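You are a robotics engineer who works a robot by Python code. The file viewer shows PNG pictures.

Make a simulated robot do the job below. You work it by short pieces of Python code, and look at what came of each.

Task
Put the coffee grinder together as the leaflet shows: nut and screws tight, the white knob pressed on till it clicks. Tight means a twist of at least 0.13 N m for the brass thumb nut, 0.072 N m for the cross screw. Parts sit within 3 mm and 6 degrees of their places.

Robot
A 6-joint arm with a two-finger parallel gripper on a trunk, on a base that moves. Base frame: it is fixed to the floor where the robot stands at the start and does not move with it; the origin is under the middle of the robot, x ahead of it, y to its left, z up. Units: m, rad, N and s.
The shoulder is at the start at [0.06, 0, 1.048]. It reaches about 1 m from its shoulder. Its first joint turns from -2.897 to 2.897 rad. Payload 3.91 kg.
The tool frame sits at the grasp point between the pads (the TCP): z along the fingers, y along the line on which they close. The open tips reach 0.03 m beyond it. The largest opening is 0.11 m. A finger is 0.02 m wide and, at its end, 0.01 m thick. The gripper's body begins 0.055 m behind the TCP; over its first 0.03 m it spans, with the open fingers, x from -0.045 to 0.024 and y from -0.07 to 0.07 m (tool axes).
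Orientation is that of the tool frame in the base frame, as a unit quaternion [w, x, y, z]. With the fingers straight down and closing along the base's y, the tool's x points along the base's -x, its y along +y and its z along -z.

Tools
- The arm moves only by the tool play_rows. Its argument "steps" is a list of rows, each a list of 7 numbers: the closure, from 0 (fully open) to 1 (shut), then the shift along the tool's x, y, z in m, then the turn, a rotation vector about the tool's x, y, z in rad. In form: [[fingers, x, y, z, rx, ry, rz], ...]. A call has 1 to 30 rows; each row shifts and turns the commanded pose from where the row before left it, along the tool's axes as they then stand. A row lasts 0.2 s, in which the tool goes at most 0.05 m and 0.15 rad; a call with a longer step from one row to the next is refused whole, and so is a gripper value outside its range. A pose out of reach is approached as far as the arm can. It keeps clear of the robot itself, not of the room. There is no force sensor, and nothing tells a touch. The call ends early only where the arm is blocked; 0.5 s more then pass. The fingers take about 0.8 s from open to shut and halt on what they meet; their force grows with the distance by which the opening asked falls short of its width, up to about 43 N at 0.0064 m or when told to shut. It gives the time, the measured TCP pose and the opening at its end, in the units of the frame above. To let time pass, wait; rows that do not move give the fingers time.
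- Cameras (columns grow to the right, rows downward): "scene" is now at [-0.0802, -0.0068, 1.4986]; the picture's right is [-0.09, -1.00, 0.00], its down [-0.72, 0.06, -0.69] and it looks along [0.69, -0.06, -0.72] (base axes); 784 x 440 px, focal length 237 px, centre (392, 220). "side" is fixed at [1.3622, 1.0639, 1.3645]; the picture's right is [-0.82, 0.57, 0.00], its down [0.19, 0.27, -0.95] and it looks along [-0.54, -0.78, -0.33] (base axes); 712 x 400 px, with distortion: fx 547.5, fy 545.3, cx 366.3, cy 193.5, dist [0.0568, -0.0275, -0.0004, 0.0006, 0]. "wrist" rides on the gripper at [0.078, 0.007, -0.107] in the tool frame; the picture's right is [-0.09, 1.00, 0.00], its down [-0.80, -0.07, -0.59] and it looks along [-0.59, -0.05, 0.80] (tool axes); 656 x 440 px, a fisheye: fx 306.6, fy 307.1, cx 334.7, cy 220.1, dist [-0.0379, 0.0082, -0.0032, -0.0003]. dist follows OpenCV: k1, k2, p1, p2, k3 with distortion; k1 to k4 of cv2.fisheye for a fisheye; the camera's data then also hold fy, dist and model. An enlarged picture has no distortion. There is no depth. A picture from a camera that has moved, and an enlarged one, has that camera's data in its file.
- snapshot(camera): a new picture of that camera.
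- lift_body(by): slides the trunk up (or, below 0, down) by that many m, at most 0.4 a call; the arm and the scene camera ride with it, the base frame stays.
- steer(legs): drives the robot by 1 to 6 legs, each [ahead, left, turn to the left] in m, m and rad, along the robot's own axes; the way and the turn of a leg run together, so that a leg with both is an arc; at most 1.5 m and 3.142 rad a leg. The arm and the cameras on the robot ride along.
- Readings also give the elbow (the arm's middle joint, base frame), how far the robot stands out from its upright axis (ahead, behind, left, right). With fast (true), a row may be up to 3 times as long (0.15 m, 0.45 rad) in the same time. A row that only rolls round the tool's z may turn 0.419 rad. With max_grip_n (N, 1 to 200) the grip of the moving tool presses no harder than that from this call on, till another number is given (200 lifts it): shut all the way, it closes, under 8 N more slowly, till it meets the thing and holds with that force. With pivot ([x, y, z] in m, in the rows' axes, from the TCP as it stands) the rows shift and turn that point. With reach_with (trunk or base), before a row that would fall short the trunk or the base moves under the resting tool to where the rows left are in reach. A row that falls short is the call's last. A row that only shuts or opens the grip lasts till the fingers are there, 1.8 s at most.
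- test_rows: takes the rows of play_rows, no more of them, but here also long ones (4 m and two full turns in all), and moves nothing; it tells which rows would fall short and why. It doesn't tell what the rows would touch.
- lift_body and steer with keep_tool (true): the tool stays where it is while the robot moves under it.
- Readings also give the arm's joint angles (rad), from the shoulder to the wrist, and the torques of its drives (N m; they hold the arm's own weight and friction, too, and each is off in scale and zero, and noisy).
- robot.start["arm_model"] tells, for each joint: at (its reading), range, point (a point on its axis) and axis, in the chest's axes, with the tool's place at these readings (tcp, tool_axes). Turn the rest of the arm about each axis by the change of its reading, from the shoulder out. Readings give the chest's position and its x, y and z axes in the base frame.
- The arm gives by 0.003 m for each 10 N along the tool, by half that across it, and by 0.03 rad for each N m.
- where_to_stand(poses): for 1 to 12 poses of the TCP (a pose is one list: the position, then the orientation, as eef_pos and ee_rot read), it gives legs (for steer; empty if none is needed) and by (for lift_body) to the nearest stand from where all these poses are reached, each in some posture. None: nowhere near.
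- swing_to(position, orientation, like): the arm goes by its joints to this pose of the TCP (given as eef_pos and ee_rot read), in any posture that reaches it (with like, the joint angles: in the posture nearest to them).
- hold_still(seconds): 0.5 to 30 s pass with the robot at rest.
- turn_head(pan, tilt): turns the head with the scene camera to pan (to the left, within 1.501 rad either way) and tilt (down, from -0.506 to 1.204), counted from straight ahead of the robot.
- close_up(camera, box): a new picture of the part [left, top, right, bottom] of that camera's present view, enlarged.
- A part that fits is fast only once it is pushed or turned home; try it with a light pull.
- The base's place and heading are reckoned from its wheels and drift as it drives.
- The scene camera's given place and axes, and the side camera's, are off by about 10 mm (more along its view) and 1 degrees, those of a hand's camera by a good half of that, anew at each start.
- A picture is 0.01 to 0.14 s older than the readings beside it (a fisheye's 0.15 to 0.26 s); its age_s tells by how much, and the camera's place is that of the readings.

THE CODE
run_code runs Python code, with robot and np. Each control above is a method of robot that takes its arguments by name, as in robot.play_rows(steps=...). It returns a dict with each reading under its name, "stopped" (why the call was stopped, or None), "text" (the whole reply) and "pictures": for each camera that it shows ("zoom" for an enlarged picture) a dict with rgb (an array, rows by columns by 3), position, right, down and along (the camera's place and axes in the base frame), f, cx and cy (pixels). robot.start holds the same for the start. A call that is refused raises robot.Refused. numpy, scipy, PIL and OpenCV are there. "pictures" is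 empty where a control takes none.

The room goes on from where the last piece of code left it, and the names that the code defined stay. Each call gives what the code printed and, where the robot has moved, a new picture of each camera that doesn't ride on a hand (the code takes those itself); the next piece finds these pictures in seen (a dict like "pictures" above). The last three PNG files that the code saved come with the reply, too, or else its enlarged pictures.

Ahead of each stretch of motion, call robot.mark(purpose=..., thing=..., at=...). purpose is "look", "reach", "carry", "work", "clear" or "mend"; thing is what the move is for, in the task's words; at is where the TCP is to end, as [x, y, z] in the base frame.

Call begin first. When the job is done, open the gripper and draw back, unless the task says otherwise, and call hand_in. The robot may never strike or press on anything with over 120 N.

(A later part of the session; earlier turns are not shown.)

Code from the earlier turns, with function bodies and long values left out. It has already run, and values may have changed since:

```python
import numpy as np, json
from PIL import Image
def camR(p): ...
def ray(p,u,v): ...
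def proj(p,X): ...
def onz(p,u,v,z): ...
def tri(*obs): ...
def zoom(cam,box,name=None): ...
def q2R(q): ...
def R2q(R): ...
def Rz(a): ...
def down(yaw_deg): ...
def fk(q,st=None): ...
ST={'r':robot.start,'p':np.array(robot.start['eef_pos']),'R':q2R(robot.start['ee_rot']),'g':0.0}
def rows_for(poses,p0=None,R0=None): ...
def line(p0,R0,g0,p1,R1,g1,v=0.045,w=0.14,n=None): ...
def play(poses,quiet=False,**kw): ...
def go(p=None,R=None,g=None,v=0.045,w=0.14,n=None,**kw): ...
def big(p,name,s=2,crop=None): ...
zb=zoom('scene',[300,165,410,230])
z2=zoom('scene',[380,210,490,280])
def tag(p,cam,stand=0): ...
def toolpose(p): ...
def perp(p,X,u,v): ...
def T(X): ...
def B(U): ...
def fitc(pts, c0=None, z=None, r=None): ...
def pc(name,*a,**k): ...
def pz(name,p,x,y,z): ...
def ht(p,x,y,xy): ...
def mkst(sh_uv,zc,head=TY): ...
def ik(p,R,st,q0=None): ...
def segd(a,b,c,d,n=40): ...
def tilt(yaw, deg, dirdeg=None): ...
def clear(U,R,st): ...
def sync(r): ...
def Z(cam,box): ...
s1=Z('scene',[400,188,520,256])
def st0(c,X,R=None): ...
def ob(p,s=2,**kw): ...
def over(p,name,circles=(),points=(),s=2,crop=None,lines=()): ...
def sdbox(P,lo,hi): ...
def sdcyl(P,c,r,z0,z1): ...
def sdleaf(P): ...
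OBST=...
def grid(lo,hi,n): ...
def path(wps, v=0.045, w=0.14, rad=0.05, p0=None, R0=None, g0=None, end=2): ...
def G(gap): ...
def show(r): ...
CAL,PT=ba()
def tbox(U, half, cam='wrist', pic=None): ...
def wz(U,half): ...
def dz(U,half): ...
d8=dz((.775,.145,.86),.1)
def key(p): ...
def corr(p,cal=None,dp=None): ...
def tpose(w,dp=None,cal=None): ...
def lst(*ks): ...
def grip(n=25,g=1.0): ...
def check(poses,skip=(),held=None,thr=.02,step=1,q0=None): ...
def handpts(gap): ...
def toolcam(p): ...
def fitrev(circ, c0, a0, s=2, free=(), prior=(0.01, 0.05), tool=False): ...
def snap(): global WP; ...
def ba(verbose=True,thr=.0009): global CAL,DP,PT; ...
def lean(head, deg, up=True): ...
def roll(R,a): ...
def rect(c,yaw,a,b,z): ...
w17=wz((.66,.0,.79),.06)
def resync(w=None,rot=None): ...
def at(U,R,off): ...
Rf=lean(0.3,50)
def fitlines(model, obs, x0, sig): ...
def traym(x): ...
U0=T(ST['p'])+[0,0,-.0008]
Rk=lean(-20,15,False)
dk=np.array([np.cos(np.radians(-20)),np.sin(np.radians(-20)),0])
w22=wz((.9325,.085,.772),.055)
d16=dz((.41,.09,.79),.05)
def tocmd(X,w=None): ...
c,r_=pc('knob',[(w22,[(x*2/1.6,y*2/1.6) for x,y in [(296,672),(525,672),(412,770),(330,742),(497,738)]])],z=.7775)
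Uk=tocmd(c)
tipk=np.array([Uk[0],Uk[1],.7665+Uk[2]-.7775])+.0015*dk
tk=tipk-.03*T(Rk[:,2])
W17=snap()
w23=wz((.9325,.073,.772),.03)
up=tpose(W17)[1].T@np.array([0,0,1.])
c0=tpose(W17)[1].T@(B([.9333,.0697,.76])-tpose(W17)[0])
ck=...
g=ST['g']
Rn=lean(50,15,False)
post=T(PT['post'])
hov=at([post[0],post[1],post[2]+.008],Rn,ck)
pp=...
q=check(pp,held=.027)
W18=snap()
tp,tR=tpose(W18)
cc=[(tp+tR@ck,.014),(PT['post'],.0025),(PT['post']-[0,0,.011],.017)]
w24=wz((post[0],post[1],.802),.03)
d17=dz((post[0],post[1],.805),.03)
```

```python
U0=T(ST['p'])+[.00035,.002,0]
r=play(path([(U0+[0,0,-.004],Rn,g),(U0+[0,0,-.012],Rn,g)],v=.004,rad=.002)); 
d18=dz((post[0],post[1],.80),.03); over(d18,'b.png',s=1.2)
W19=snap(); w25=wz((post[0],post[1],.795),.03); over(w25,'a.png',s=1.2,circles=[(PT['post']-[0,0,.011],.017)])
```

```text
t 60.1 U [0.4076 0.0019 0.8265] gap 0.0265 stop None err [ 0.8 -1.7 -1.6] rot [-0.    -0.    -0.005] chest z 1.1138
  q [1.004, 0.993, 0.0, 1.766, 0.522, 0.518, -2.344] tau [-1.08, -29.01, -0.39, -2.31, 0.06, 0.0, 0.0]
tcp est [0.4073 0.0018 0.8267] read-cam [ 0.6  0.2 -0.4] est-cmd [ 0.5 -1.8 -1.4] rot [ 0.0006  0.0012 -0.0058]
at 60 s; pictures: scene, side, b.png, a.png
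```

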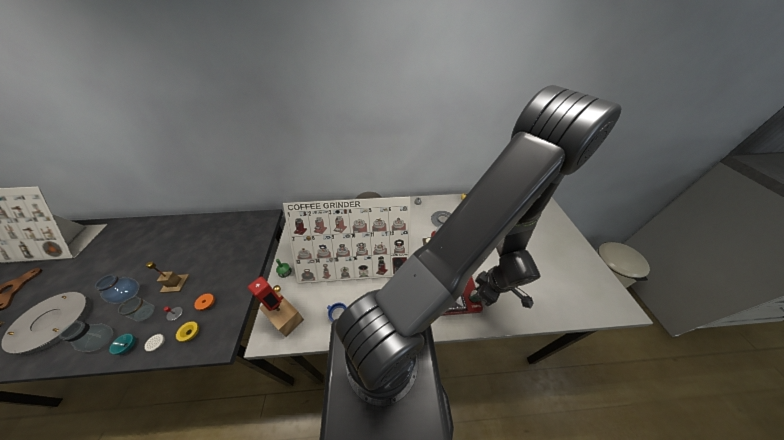

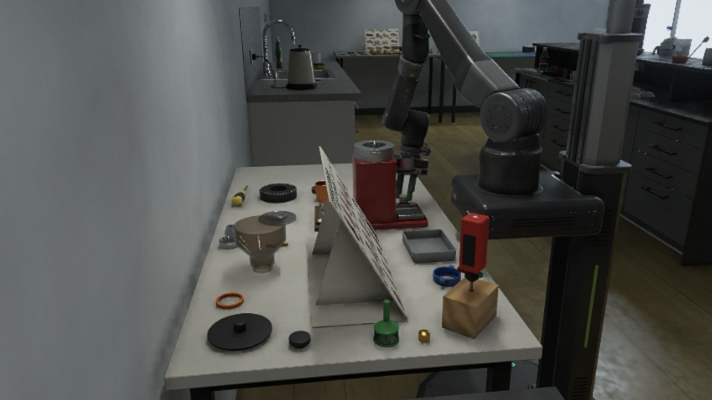

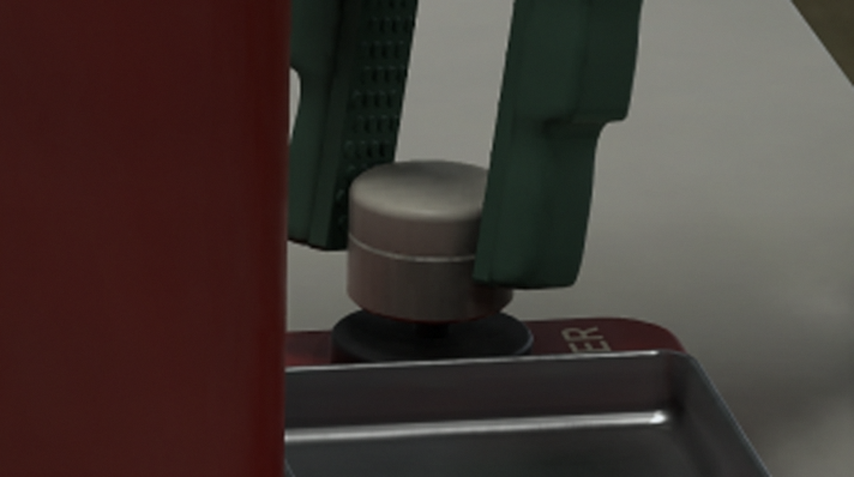

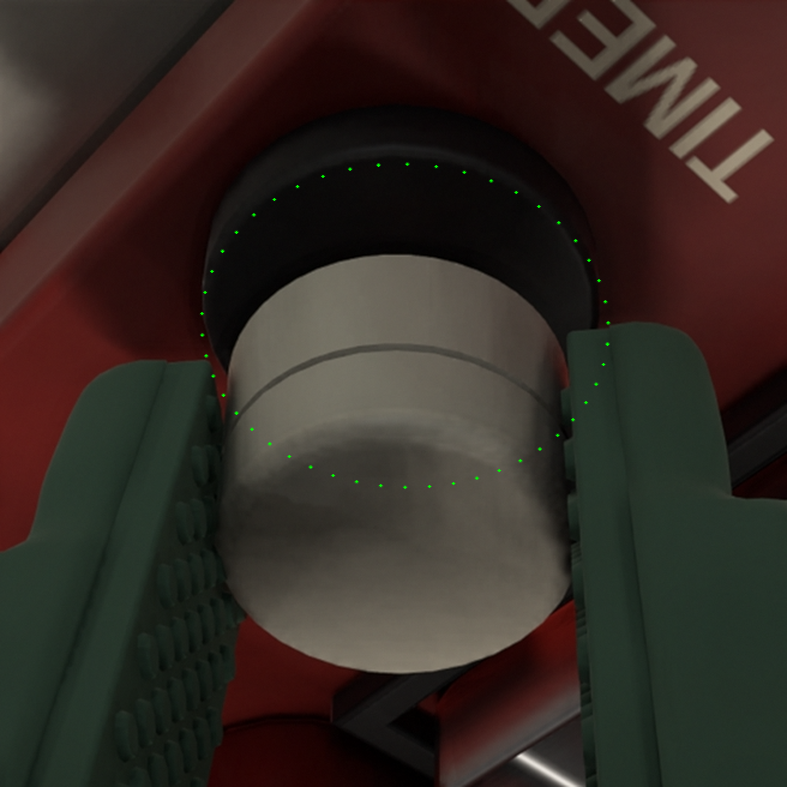

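```python
robot.mark(purpose='work',thing='white knob',at=B(U0+[0,0,-.0185]).tolist())
U0=U0+[-.0004,-.0002,0]
r=play([(B(U0+[0,0,-z]),Rn,g) for z in (.015,.018,.021,.024)])
d18=dz((post[0],post[1],.80),.03); over(d18,'b.png',s=1.5,circles=[(PT['post']-[0,0,.011],.014)])
W19=snap(); w25=wz((post[0],post[1],.795),.03); over(w25,'a.png',s=1.2,circles=[(PT['post']-[0,0,.011],.017)])
```

```text
t 61.0 U [0.4065 0.0023 0.8204] gap 0.0265 stop None err [ 0.1 -1.2  4.3] rot [ 0.002 -0.006 -0.001] chest z 1.1154
  q [1.009, 1.014, 0.0, 1.758, 0.539, 0.511, -2.368] tau [0.37, -19.95, -0.41, -1.47, -0.23, -0.43, 0.06]
tcp est [0.4064 0.0016 0.8207] read-cam [ 0.2  1.4 -0.7] est-cmd [-0.  -1.8  4.6] rot [ 0.0013 -0.0049 -0.0039]
at 61 s; pictures: scene, side, b.png, a.png
```

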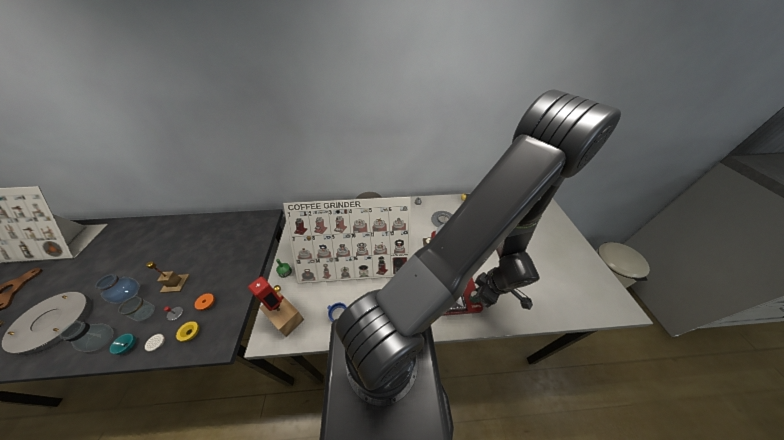

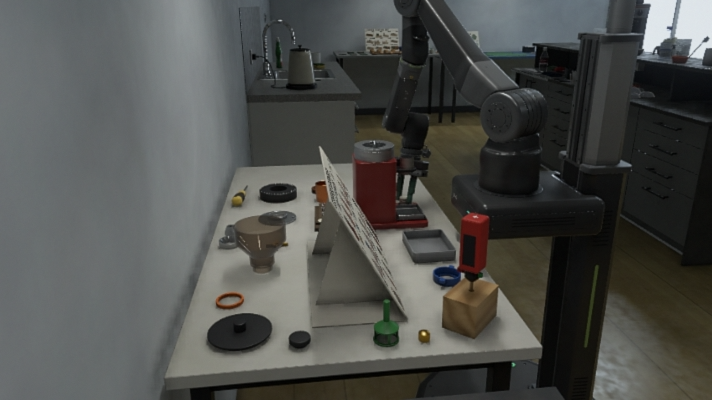

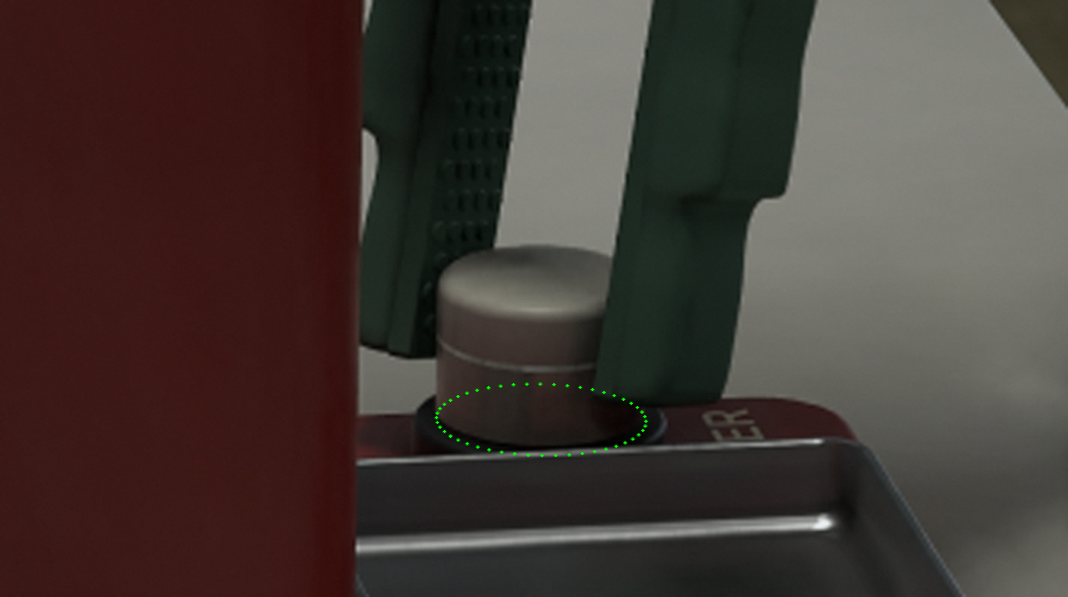

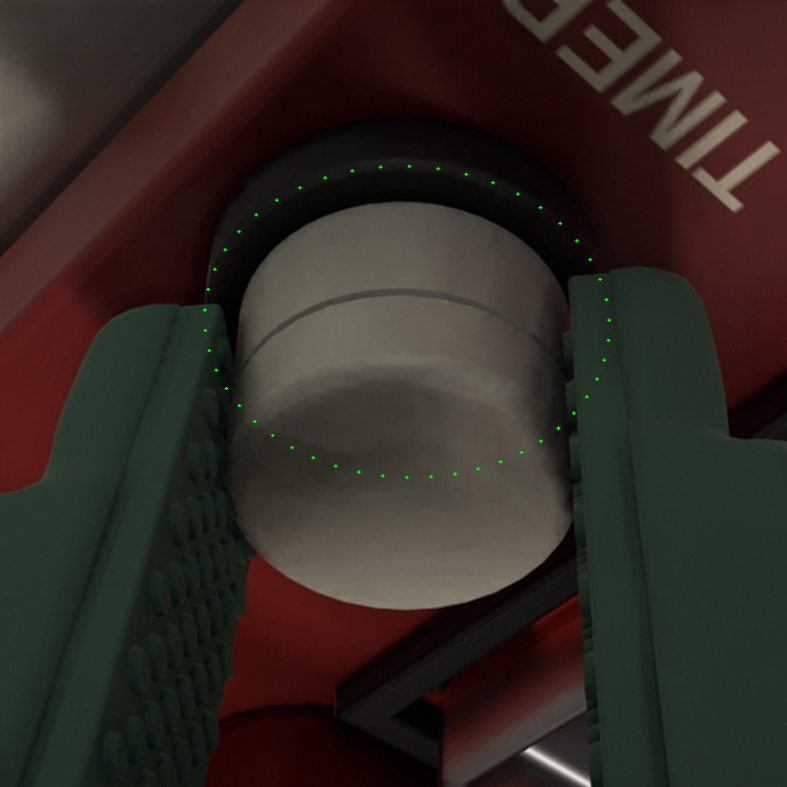

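```python
def rowprof(p,x0,x1,y0,y1,s=1.5):
    a=p['rgb'].astype(float).mean(2)[int(y0/s):int(y1/s),int(x0/s):int(x1/s)].mean(1); return a.round(0)
print(rowprof(d18,520,560,235,260),rowprof(d18,520,560,360,380),rowprof(d18,520,560,432,456))
r=play([(B(U0+[0,0,-z]),Rn,g) for z in (.027,.030)])
d19=dz((post[0],post[1],.80),.03); over(d19,'b.png',s=1.5,circles=[(PT['post']-[0,0,.011],.014)])
print(rowprof(d19,520,560,235,260),rowprof(d19,520,560,360,380),rowprof(d19,520,560,432,456))
```

```text
[128. 128. 128. 128. 132. 129. 118. 100.  83.  72.  63.  61.  59.  58.  57.  57.  57.] [47. 45. 44. 53. 65. 73. 74. 66. 51. 39. 38. 40. 40.] [ 27.  27.  26.  27.  27.  27.  27.  27.  22.   9.   3.  11.  39.  84. 119. 110.]
t 61.6 U [0.4064 0.001  0.8175] gap 0.0267 stop None err [-0.  -2.4  7.4] rot [ 0.003 -0.007 -0.006] chest z 1.1154
  q [1.011, 1.023, 0.0, 1.752, 0.545, 0.511, -2.375] tau [0.28, -14.49, -0.37, -1.0, -0.77, -1.1, -0.09]
[128. 128. 128. 128. 132. 129. 118. 100.  83.  71.  62.  59.  57.  57.  57.  56.  57.] [47. 45. 45. 53. 66. 74. 74. 66. 53. 43. 41. 44. 44.] [ 28.  28.  27.  27.  27.  27.  27.  26.  21.   9.   3.  11.  39.  84. 118. 110.]
at 62 s; pictures: scene, side, b.png
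```

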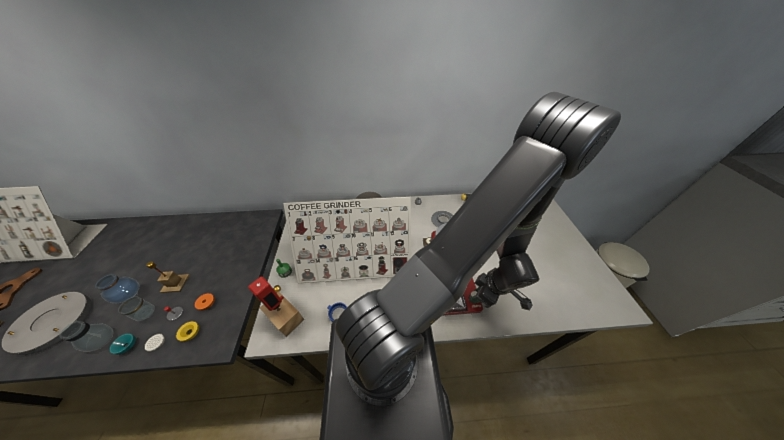

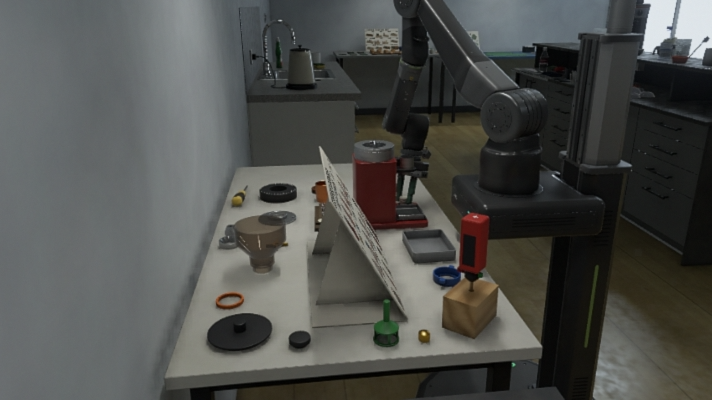

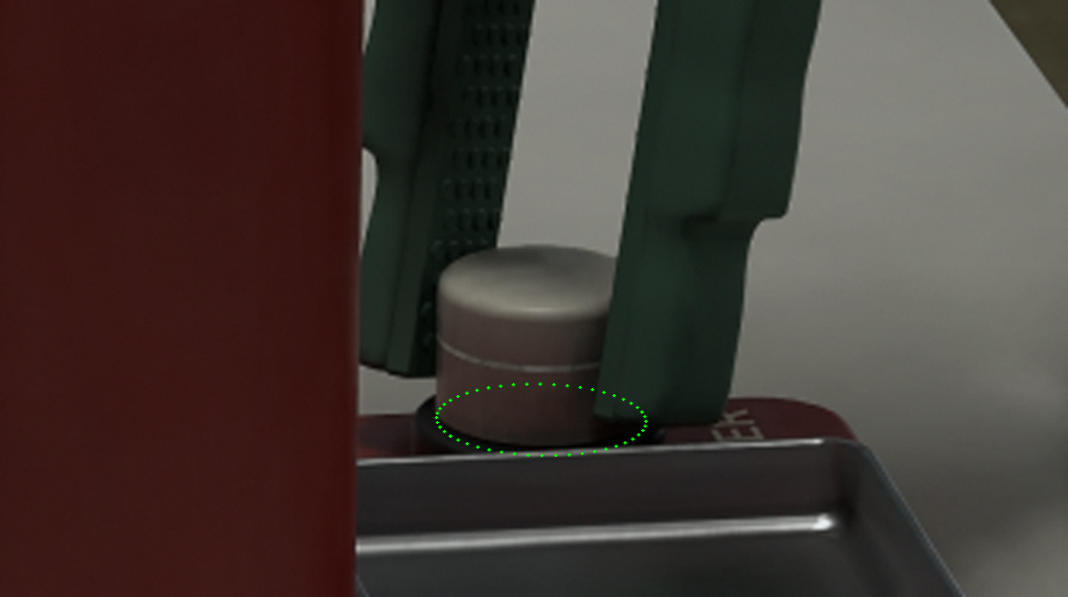

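```python
r=play([(B(U0+[0,0,-z]),Rn,g) for z in (.025,.021,.0185)])
d20=dz((post[0],post[1],.80),.03); over(d20,'b.png',s=1.2,circles=[(PT['post']-[0,0,.011],.014)])
print(rowprof(d20,520,560,235,260),rowprof(d20,520,560,360,380),rowprof(d20,520,560,432,456))
```

```text
t 62.6 U [0.4068 0.0016 0.8196] gap 0.0267 stop None err [ 0.4 -1.8 -2. ] rot [ 0.001 -0.002 -0.005] chest z 1.1161
  q [1.005, 1.012, 0.0, 1.761, 0.536, 0.506, -2.361] tau [-0.71, -28.85, -0.34, -1.4, -0.2, 0.12, 0.02]
[58. 57. 57. 57. 56. 56. 57. 57. 58. 59. 60. 62. 64. 66. 68. 70. 73.] [35. 36. 36. 36. 36. 36. 36. 36. 35. 35. 35. 34. 35.] [  6.   4.   3.   3.   3.   3.   3.   2.   2.   1.   3.  11.  38.  82. 117. 109.]
at 63 s; pictures: scene, side, b.png
```

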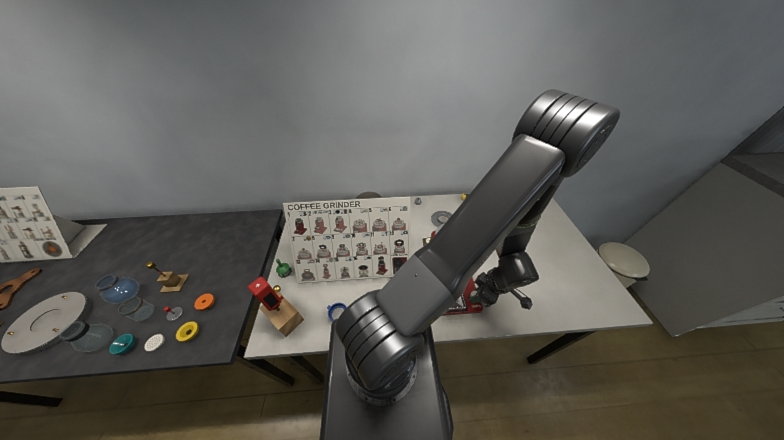

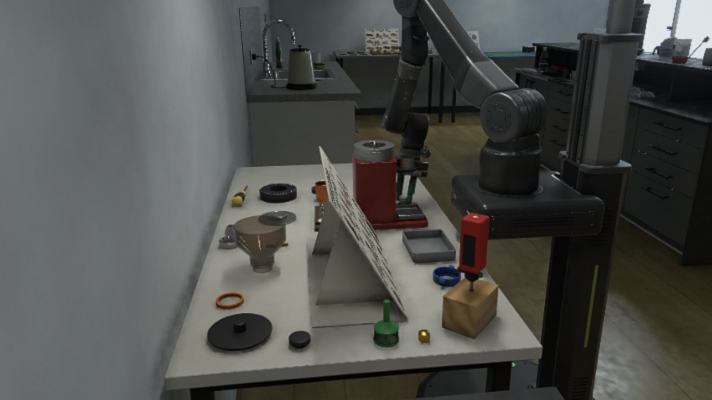

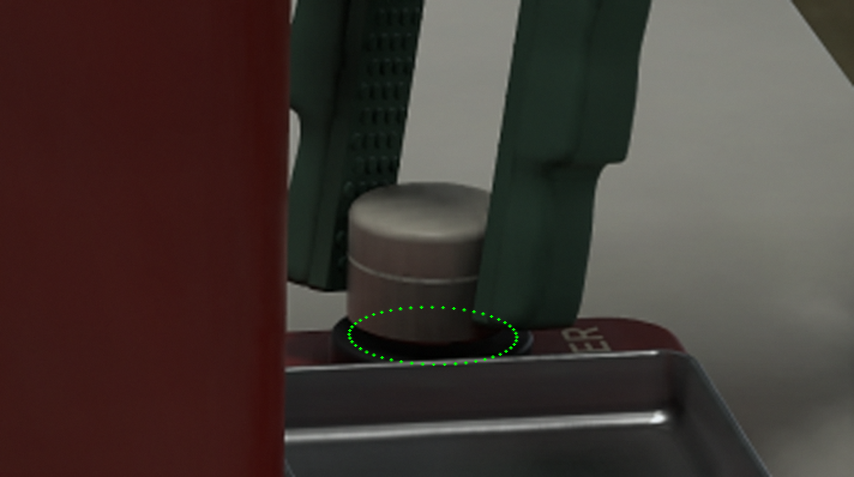

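```python
def knobtop():
    d=dz((post[0],post[1],.80),.03); a=d['rgb'].astype(float).mean(2)[60:220,345:375].mean(1); gr=-np.diff(a); gr=np.clip(gr,0,None); i=np.argmax(np.convolve(gr,[1,1,1,1,1],'same')); w=gr[i-4:i+5]; y=60+1+(w*np.arange(i-4,i+5)).sum()/w.sum()
    return y,d
def kh(y): return (168.3-y)/4.72
y19=(lambda d:(lambda a:(lambda gr,i:61+(gr[i-4:i+5]*np.arange(i-4,i+5)).sum()/gr[i-4:i+5].sum())(np.clip(-np.diff(a),0,None),np.argmax(np.convolve(np.clip(-np.diff(a),0,None),[1]*5,'same'))))(d['rgb'].astype(float).mean(2)[60:220,345:375].mean(1)))(d19)
print('pressed before',y19)
robot.mark(purpose='mend',thing='white knob',at=B(U0+[0,0,-.021]).tolist())
g=G(.020)
r=play([(B(U0+[0,0,-z]),Rn,g) for z in (.013,.007,.007,.011,.015)],quiet=True)
def stepz(z):
    r=play([(B(U0+[0,0,-z]),Rn,g)],quiet=True); y,d=knobtop(); print('cmd -%.4f  z %.4f  tau2 %.1f  knob height vs before %.2f mm gap %.4f'%(z,r['eef_pos'][2],r['joint torques'][1],(y19-y)/4.72,r['finger_gap'])); return d
for z in (.018,.020,.022,.024,.026,.028): d=stepz(z)
over(d,'b.png',s=1.2)
```

```text
pressed before 164.03564445781322
cmd -0.0180  z 0.8216  tau2 -28.7  knob height vs before 3.92 mm gap 0.0262
cmd -0.0200  z 0.8193  tau2 -28.5  knob height vs before 1.88 mm gap 0.0262
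cmd -0.0220  z 0.8187  tau2 -28.3  knob height vs before 1.06 mm gap 0.0262
cmd -0.0240  z 0.8182  tau2 -26.0  knob height vs before 0.02 mm gap 0.0262
cmd -0.0260  z 0.8182  tau2 -21.3  knob height vs before 0.02 mm gap 0.0261
cmd -0.0280  z 0.8182  tau2 -19.0  knob height vs before 0.02 mm gap 0.0261
at 67 s; pictures: scene, side, b.png
```

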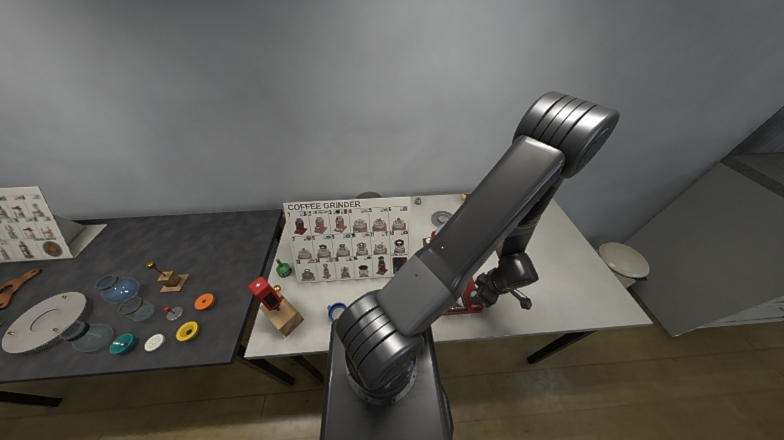

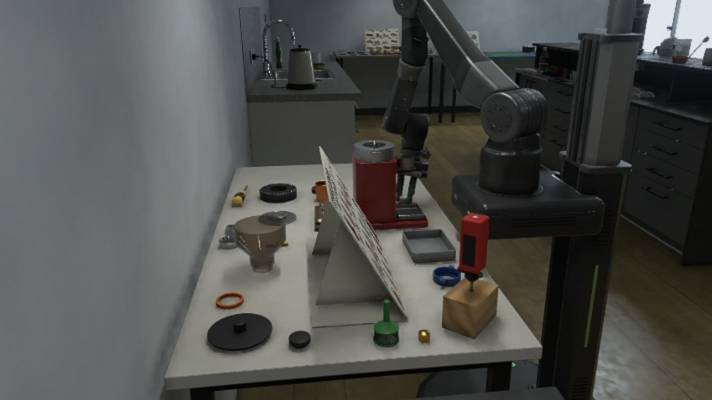

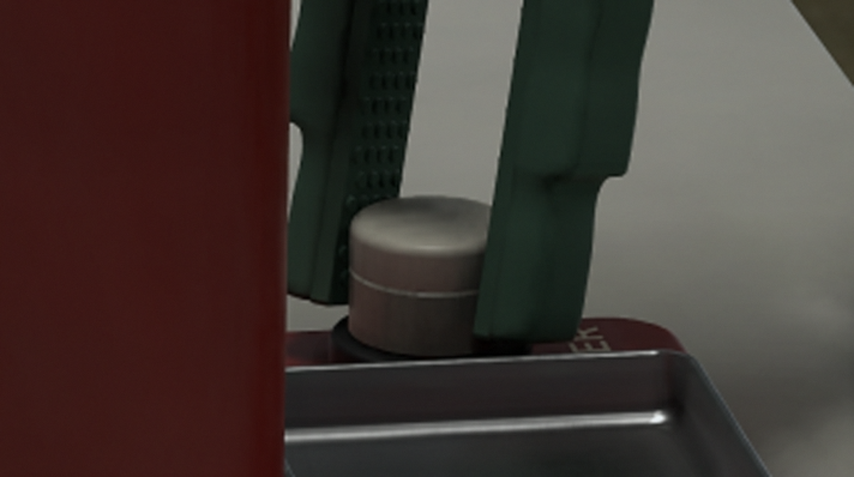

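```python
robot.mark(purpose='work',thing='white knob',at=B(U0+[0,0,-.017]).tolist())
r=play([(B(U0+[0,0,-.0245]),Rn,g)]*3,quiet=True,max_grip_n=2); print(r['finger_gap'],r['joint torques'])
r=play([(B(U0+[0,0,-z]),Rn,g) for z in (.022,.020,.018)]); y,d=knobtop(); print((y19-y)/4.72); over(d,'b.png',s=1.2)
```

```text
0.027 [-1.21, -24.77, -0.24, -0.45, 0.11, 0.16, 0.05]
t 68.6 U [0.4055 0.0016 0.82  ] gap 0.0273 stop None err [-0.9 -1.8 -2.1] rot [-0.002  0.001 -0.001] chest z 1.1144
  q [1.002, 1.012, 0.0, 1.763, 0.531, 0.503, -2.356] tau [-0.33, -31.71, -0.23, -1.96, 0.11, 0.35, -0.02]
0.02751147467661593
at 69 s; pictures: scene, side, b.png
```

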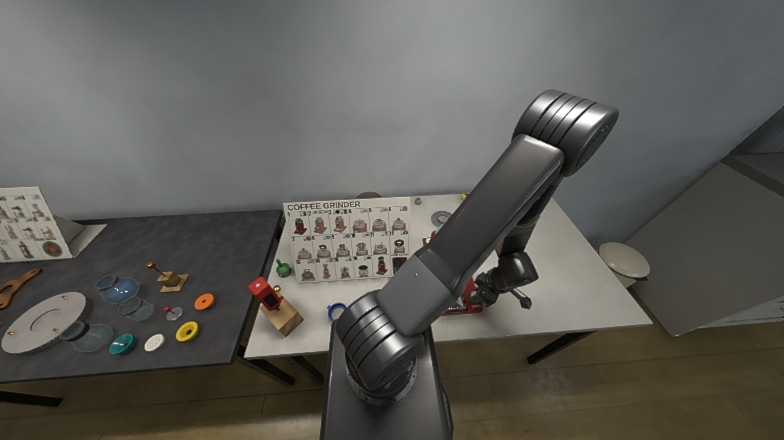

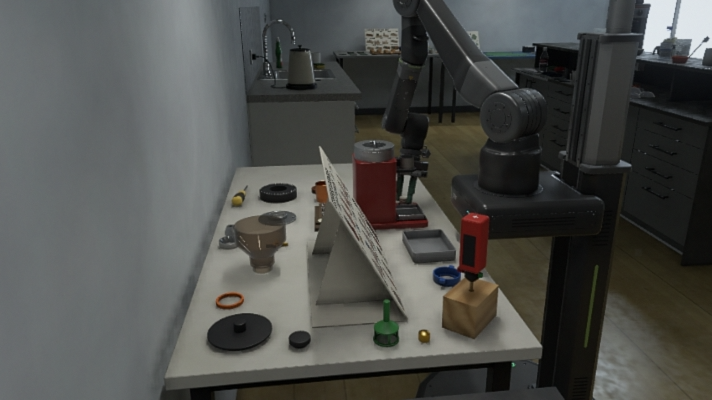

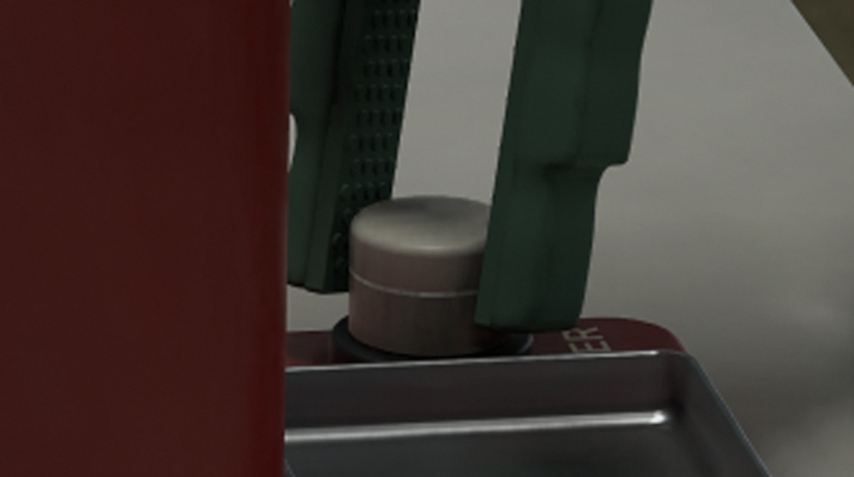

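```python
OBST['knob']=lambda P:sdcyl(P,[.411,.007],.014,.785,.806); OBST['tray']=lambda P:sdbox(P,[.374,.044,.78],[.452,.135,.793]); OBST['brown']=lambda P:sdcyl(P,[.656,-.207],.025,.76,.775)
OBST['rack']=lambda P:sdbox(P,[.634,-.04,.76],[.69,.14,.789]); OBST['dial']=lambda P:sdcyl(P,[.797,-.172],.06,.76,.79)
c,r_=pc('cup',[(s1,[(1077,587),(1261,628),(1150,538),(1190,676),(1110,648)]),(z2,[(1313,112),(1500,148),(1385,65),(1425,193),(1340,165)]),(d8,[(1081,205),(1180,172),(1180,230)]),(w17,[(x/.75,y/.75) for x,y in [(572,880),(640,757),(810,701),(960,731)]])],c0=[0,0,.82])
pc('cup foot',[(s1,[(1036,712),(1125,779),(1185,757)]),(z2,[(1277,255),(1365,314),(1415,297)]),(d8,[(1095,395),(1180,417)])],z=.761)
for h in (-20,0,20,40,60):
    Rc=lean(h,60); print(h,ik(B(np.array([.649,-.12,.793])-.018*T(Rc[:,2])),Rc,ST['r'],[1.1,1.2,0,1.3,1,1,0.5])[0].round(2))
Rc=lean(0,60); print(ik(B(np.array([.42,.09,.815])-.018*T(Rc[:,2])),Rc,ST['r'],[1.1,1.2,0,1.3,1,1,0.5])[0].round(2))
Image.fromarray(zb['rgb']).crop((535,245,675,415)).resize((840,1020),Image.BICUBIC).save('a.png')
```

```text
cup base [ 0.5218 -0.4061  0.8196] table [ 0.6504 -0.1192  0.8196] dia 0.0549 e 0.0017
cup foot base [ 0.5227 -0.4064  0.761 ] table [ 0.6513 -0.1191  0.761 ] dia 0.0489 e 0.0013
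-20 [1.05 1.3  0.   1.42 2.2  0.76 0.38]
0 [1.07 1.32 0.   1.25 1.67 0.87 0.67]
20 [1.07 1.37 0.   1.04 1.3  1.09 0.83]
40 [1.04 1.45 0.   0.8  1.06 1.37 0.9 ]
60 [1.   1.56 0.   0.52 0.88 1.67 0.9 ]
[ 1.54  1.34  0.    1.98  1.71  1.06 -0.21]
at 69 s; pictures: a.png
```

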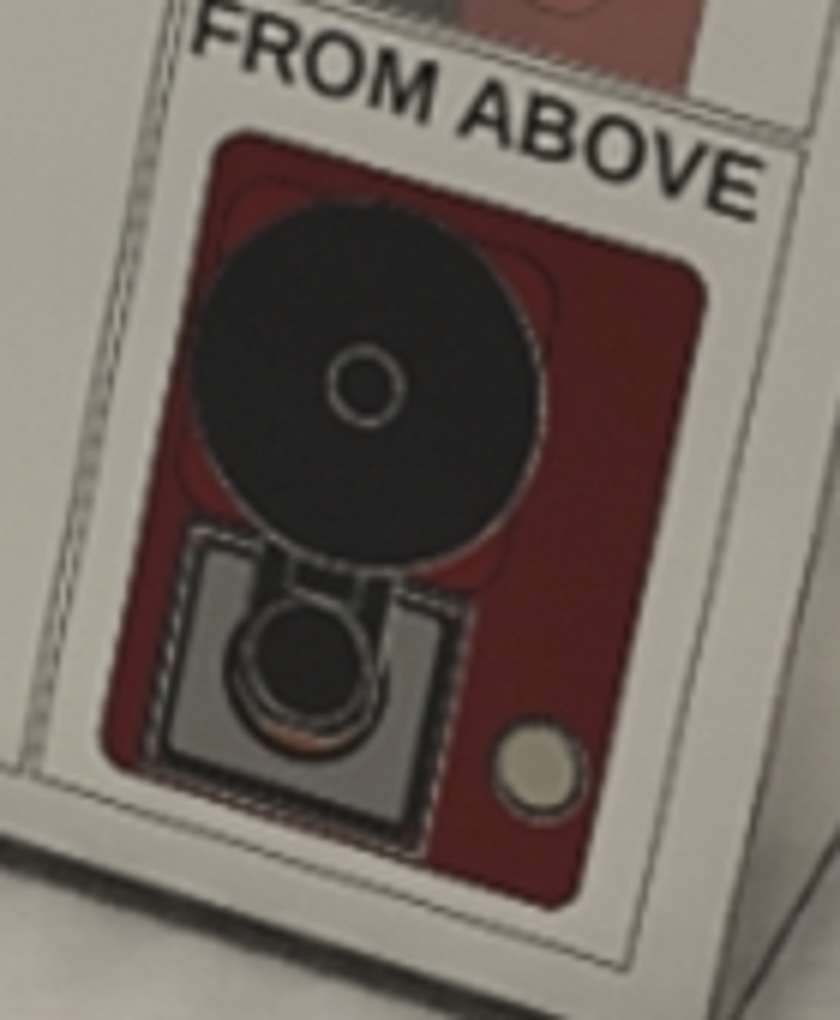

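```python
U1=T(ST['p']); robot.mark(purpose='clear',thing='white knob',at=B(U1+[0,0,.05]).tolist())
Rc=lean(0,60); tc=np.array([.650,-.119,.793])+.012*np.array([1,0,0])-.03*T(Rc[:,2])+[0,0,-.002]
pp=path([(U1-.04*T(Rn[:,2]),Rn,G(.04)),((.42,-.10,.90),tilt(-20,22,215),G(.06)),((.50,-.14,.89),tilt(-100,40,190),G(.072)),(tc-.065*T(Rc[:,2]),Rc,G(.072))],rad=.02); q=check(pp); assert abs(q[6]-.6)<.5
r=play([(ST['p'],Rn,G(.04))]*2,quiet=True,max_grip_n=200)
robot.mark(purpose='reach',thing='copper cup',at=B(tc).tolist())
r=play(pp); W20=snap()
w26=wz((.65,-.119,.795),.06); over(w26,'a.png',circles=[(c,.0275),(B([.6513,-.1191,.761]),.0245)],s=1.6)
print((y19-knobtop()[0])/4.72)
```

```text
n 32 close: {('finger', 'knob'): (0.013, 0)} 
 qmin [ 1.01  0.91  0.    1.34  0.46  0.55 -2.32] qmax [1.18 1.22 0.   1.78 1.61 0.93 0.65] maxstep 0.13
t 76.7 U [ 0.5784 -0.1218  0.8388] gap 0.0721 stop None err [-1.3 -2.8  0.3] rot [ 0.003 -0.    -0.001] chest z 1.1143
  q [1.166, 1.223, 0.0, 1.356, 1.6, 0.922, 0.661] tau [-0.55, -34.83, -0.28, -3.15, 0.69, 0.48, 0.01]
tcp est [ 0.5788 -0.1216  0.8377] read-cam [-0.7 -0.4  2.1] est-cmd [-1.  -2.6 -0.8] rot [ 0.0039 -0.0001 -0.0013]
-9.813376912410492
at 77 s; pictures: scene, side, a.png
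```

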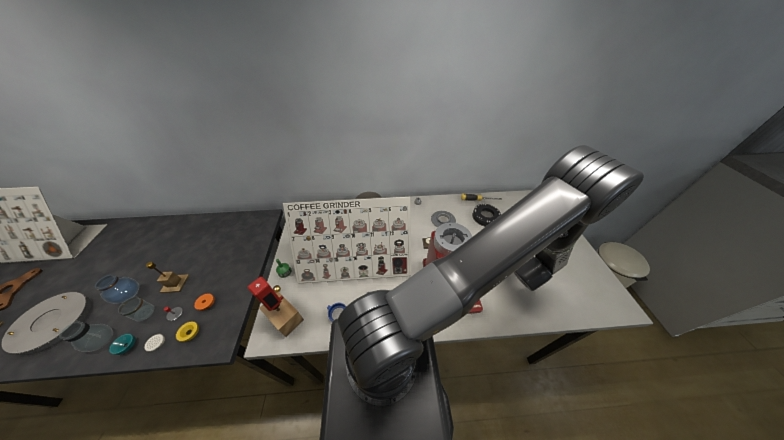

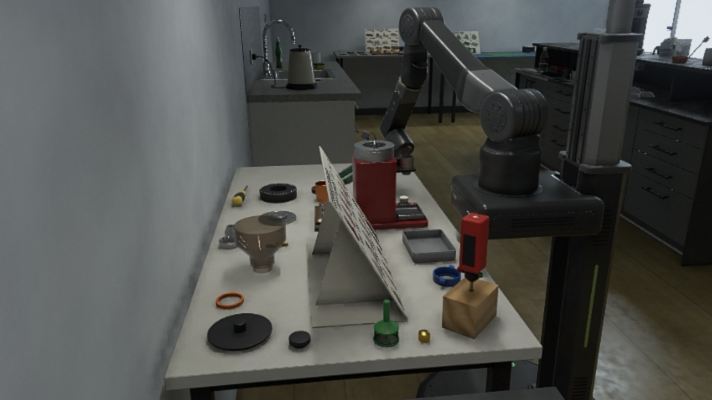

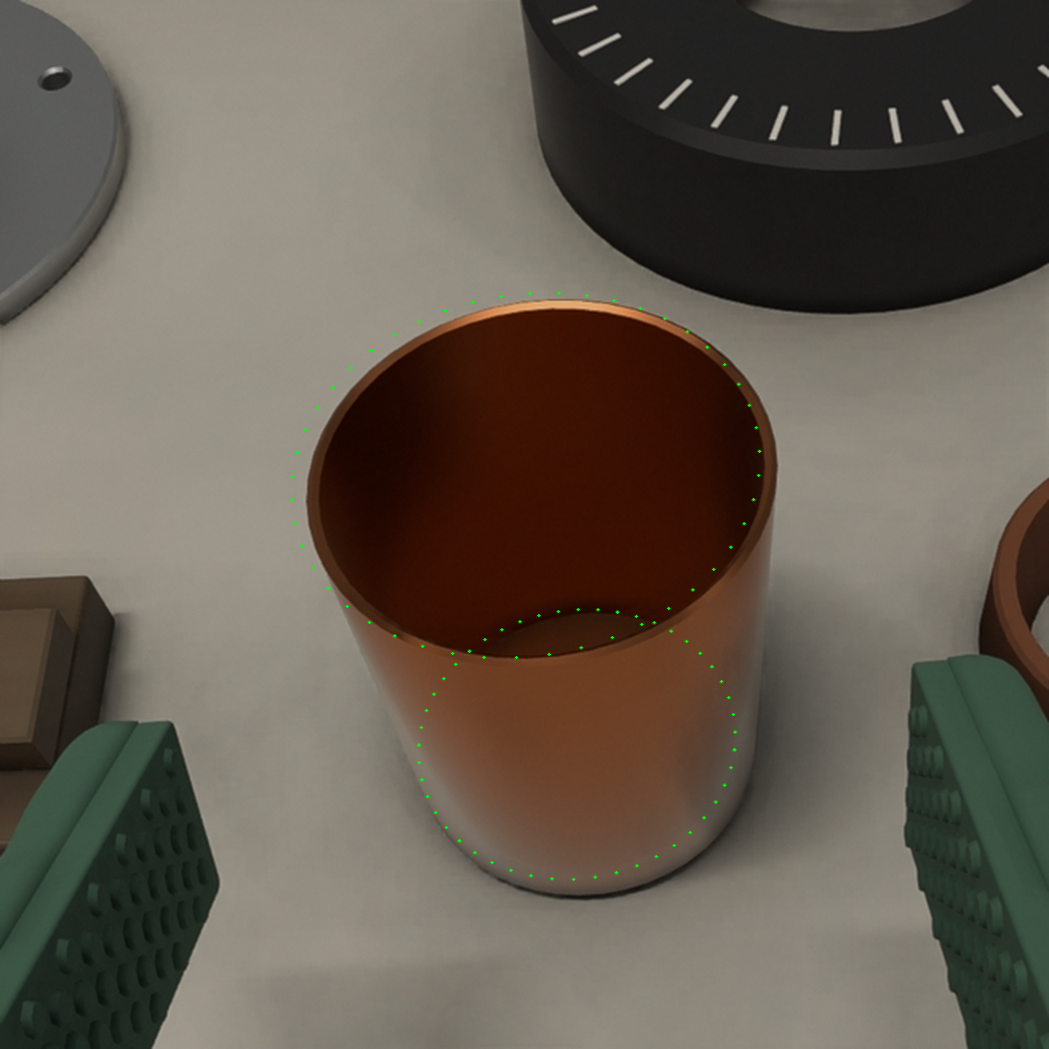

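```python
cc,ac,hr=fitrev([[w26,.06,.0275,[(307,497),(777,465),(556,299),(400,349),(720,351),(345,590),(755,548)]],[w26,0.001,.026,[(580,896),(470,866),(700,855)]]],B([.65,-.12,.76]),[0,0,1],s=1.6,free=[(0,'r'),(1,'r'),(0,'h')],prior=([.01,.01,.0003],.002))
Uc=tocmd(cc); print(Uc)
tc=Uc+[.012,0,.033]-.03*T(Rc[:,2])
pp=path([(tc,Rc,G(.066))],v=.025); r=play(pp)
r=play([(ST['p'],ST['R'],G(.0505))]*2)
W21=snap(); w27=wz((.65,-.12,.795),.05); over(w27,'a.png',s=1.5)
over(dz((post[0],post[1],.80),.03),'b.png',s=1,circles=[(PT['post']-[0,0,.011],.014)])
```

```text
c [ 0.652  -0.1208  0.76  ] +- [1.02 0.43 0.3 ] axis [ 0.0002 -0.0014  1.    ] h,r [[0.0565, 0.0281], [0.001, 0.0281]] rms px 0.84
[ 0.653  -0.1182  0.7608]
t 78.1 U [ 0.6376 -0.1203  0.8092] gap 0.0662 stop None err [-1.4 -2.1  0.4] rot [-0.003  0.001  0.   ] chest z 1.1143
  q [1.066, 1.306, 0.0, 1.244, 1.663, 0.862, 0.691] tau [0.05, -37.26, -0.38, -3.42, 0.72, 0.48, -0.01]
t 79.2 U [ 0.6375 -0.1206  0.809 ] gap 0.0546 stop None err [-1.5 -2.4  0.2] rot [-0.002 -0.001 -0.001] chest z 1.1143
  q [1.066, 1.307, 0.0, 1.243, 1.665, 0.867, 0.691] tau [-0.06, -36.83, -0.25, -4.17, 0.66, 0.58, 0.02]
tcp est [ 0.6382 -0.121   0.8082] read-cam [-1.3  0.6  1.7] est-cmd [-0.8 -2.7 -0.6] rot [-0.0017 -0.0016 -0.0019]
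at 79 s; pictures: scene, side, a.png, b.png
```

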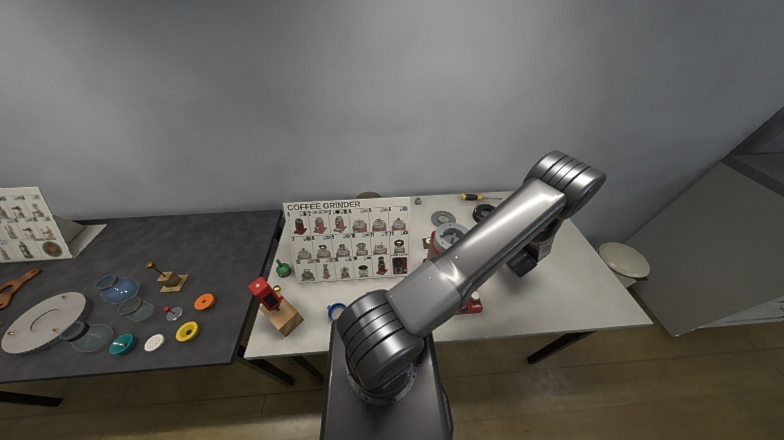

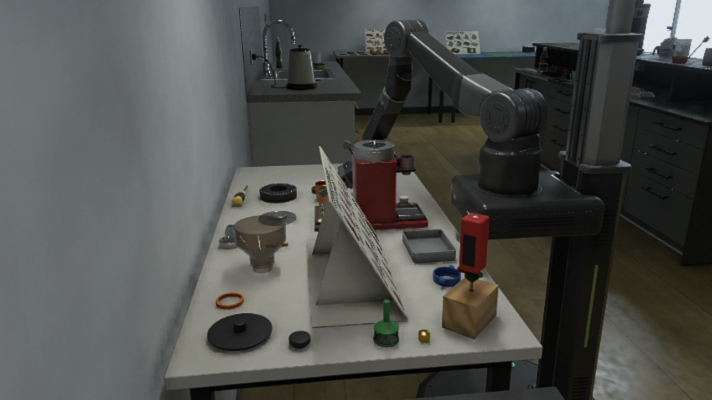

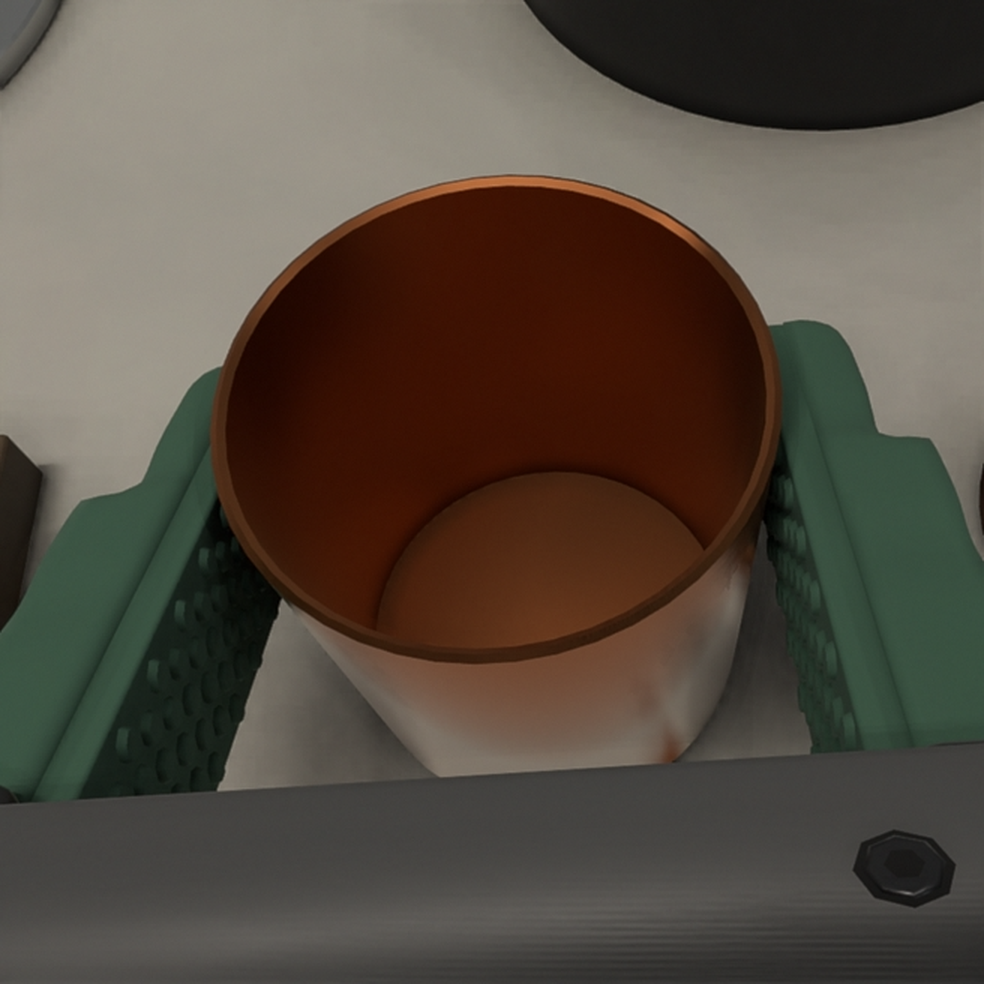

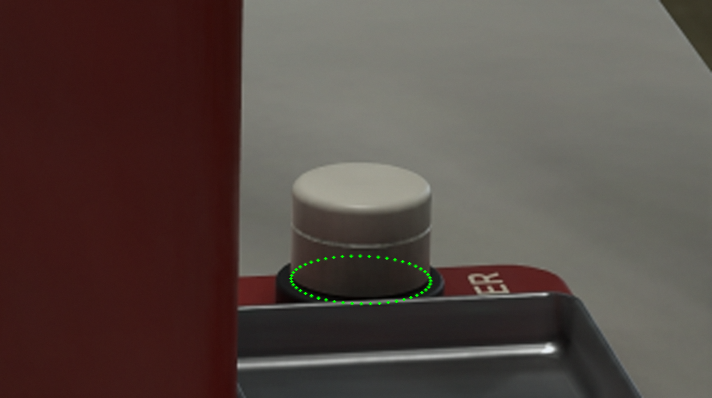

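```python
up=tpose(W21)[1].T@np.array([0,0,1.]); c0=tpose(W21)[1].T@(cc-tpose(W21)[0]); print(c0,up)
ck,ak,hr=fitrev([[w27,.0575,.028,[(212,440),(781,395),(515,175),(480,663),(310,250),(700,240),(290,595),(700,583)]],[w27,.002,.0265,[(560,472),(430,520),(670,510),(380,605)]]],c0,up,s=1.5,free=[(0,'h'),(1,'r')],tool=True,prior=(.001,.005))
g=ST['g']; OBST.pop('cup')
W=[(.635,-.12,.80),(.45,-.10,.825),(.385,-.02,.825),(.395,.075,.815),(.4127,.0915,.798),(.4127,.0915,.790)]
pp=path([(at(u,Rc,ck),Rc,g) for u in W],rad=.02,v=.04); q=check(pp,held=.055)
print(min(OBST['column'](np.array([T(p+R@ck)+[0,0,.03]])).min() for p,R,_ in pp)-.028, robot.test_rows(steps=rows_for(pp))['text'])
robot.mark(purpose='carry',thing='copper cup',at=B(at((.4127,.0895,.782),Rc,ck)).tolist())
r=play(pp); W22=snap(); tp,tR=tpose(W22)
cir=[(tp+tR@ck,.028),(tp+tR@(ck+ak*hr[0][0]),.028)]
w28=wz((.413,.09,.80),.07); over(w28,'a.png',circles=cir,lines=[rect((.4126,.0895),0.5,.0885,.1008,.7835)],s=1.6)
d21=dz((.41,.09,.81),.05); over(d21,'b.png',circles=cir,s=1.5)
w29=wz((.545,.245,.815),.05); big(w29,'c.png',1.6)
```

```text
[-0.0349 -0.0003  0.036 ] [ 0.8669  0.0018 -0.4986]
c [-0.0359 -0.0004  0.0357] +- [0.64 0.14 0.54] axis [ 0.8676  0.0078 -0.4972] h,r [[0.0587, 0.028], [0.002, 0.0244]] rms px 1.06
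n 14 close: {} 
 qmin [ 1.08  1.1   0.    1.29  1.42  0.87 -0.19] qmax [1.59 1.3  0.   2.02 1.68 1.07 0.7 ] maxstep 0.15
0.015300000000000046 every row is in reach
t 82.6 U [0.4008 0.0892 0.8381] gap 0.0546 stop None err [ 1.1 -1.9 -0.8] rot [-0.002 -0.004 -0.004] chest z 1.1139
  q [1.548, 1.299, 0.0, 2.0, 1.686, 1.061, -0.185] tau [-0.3, -26.8, -0.33, 4.2, -0.22, 0.8, 0.08]
tcp est [0.3997 0.0892 0.8377] read-cam [ 2.1 -0.1  0.9] est-cmd [ 0.  -1.9 -1.3] rot [ 0.0001 -0.0018 -0.0008]
at 83 s; pictures: scene, side, a.png, b.png, c.png
```

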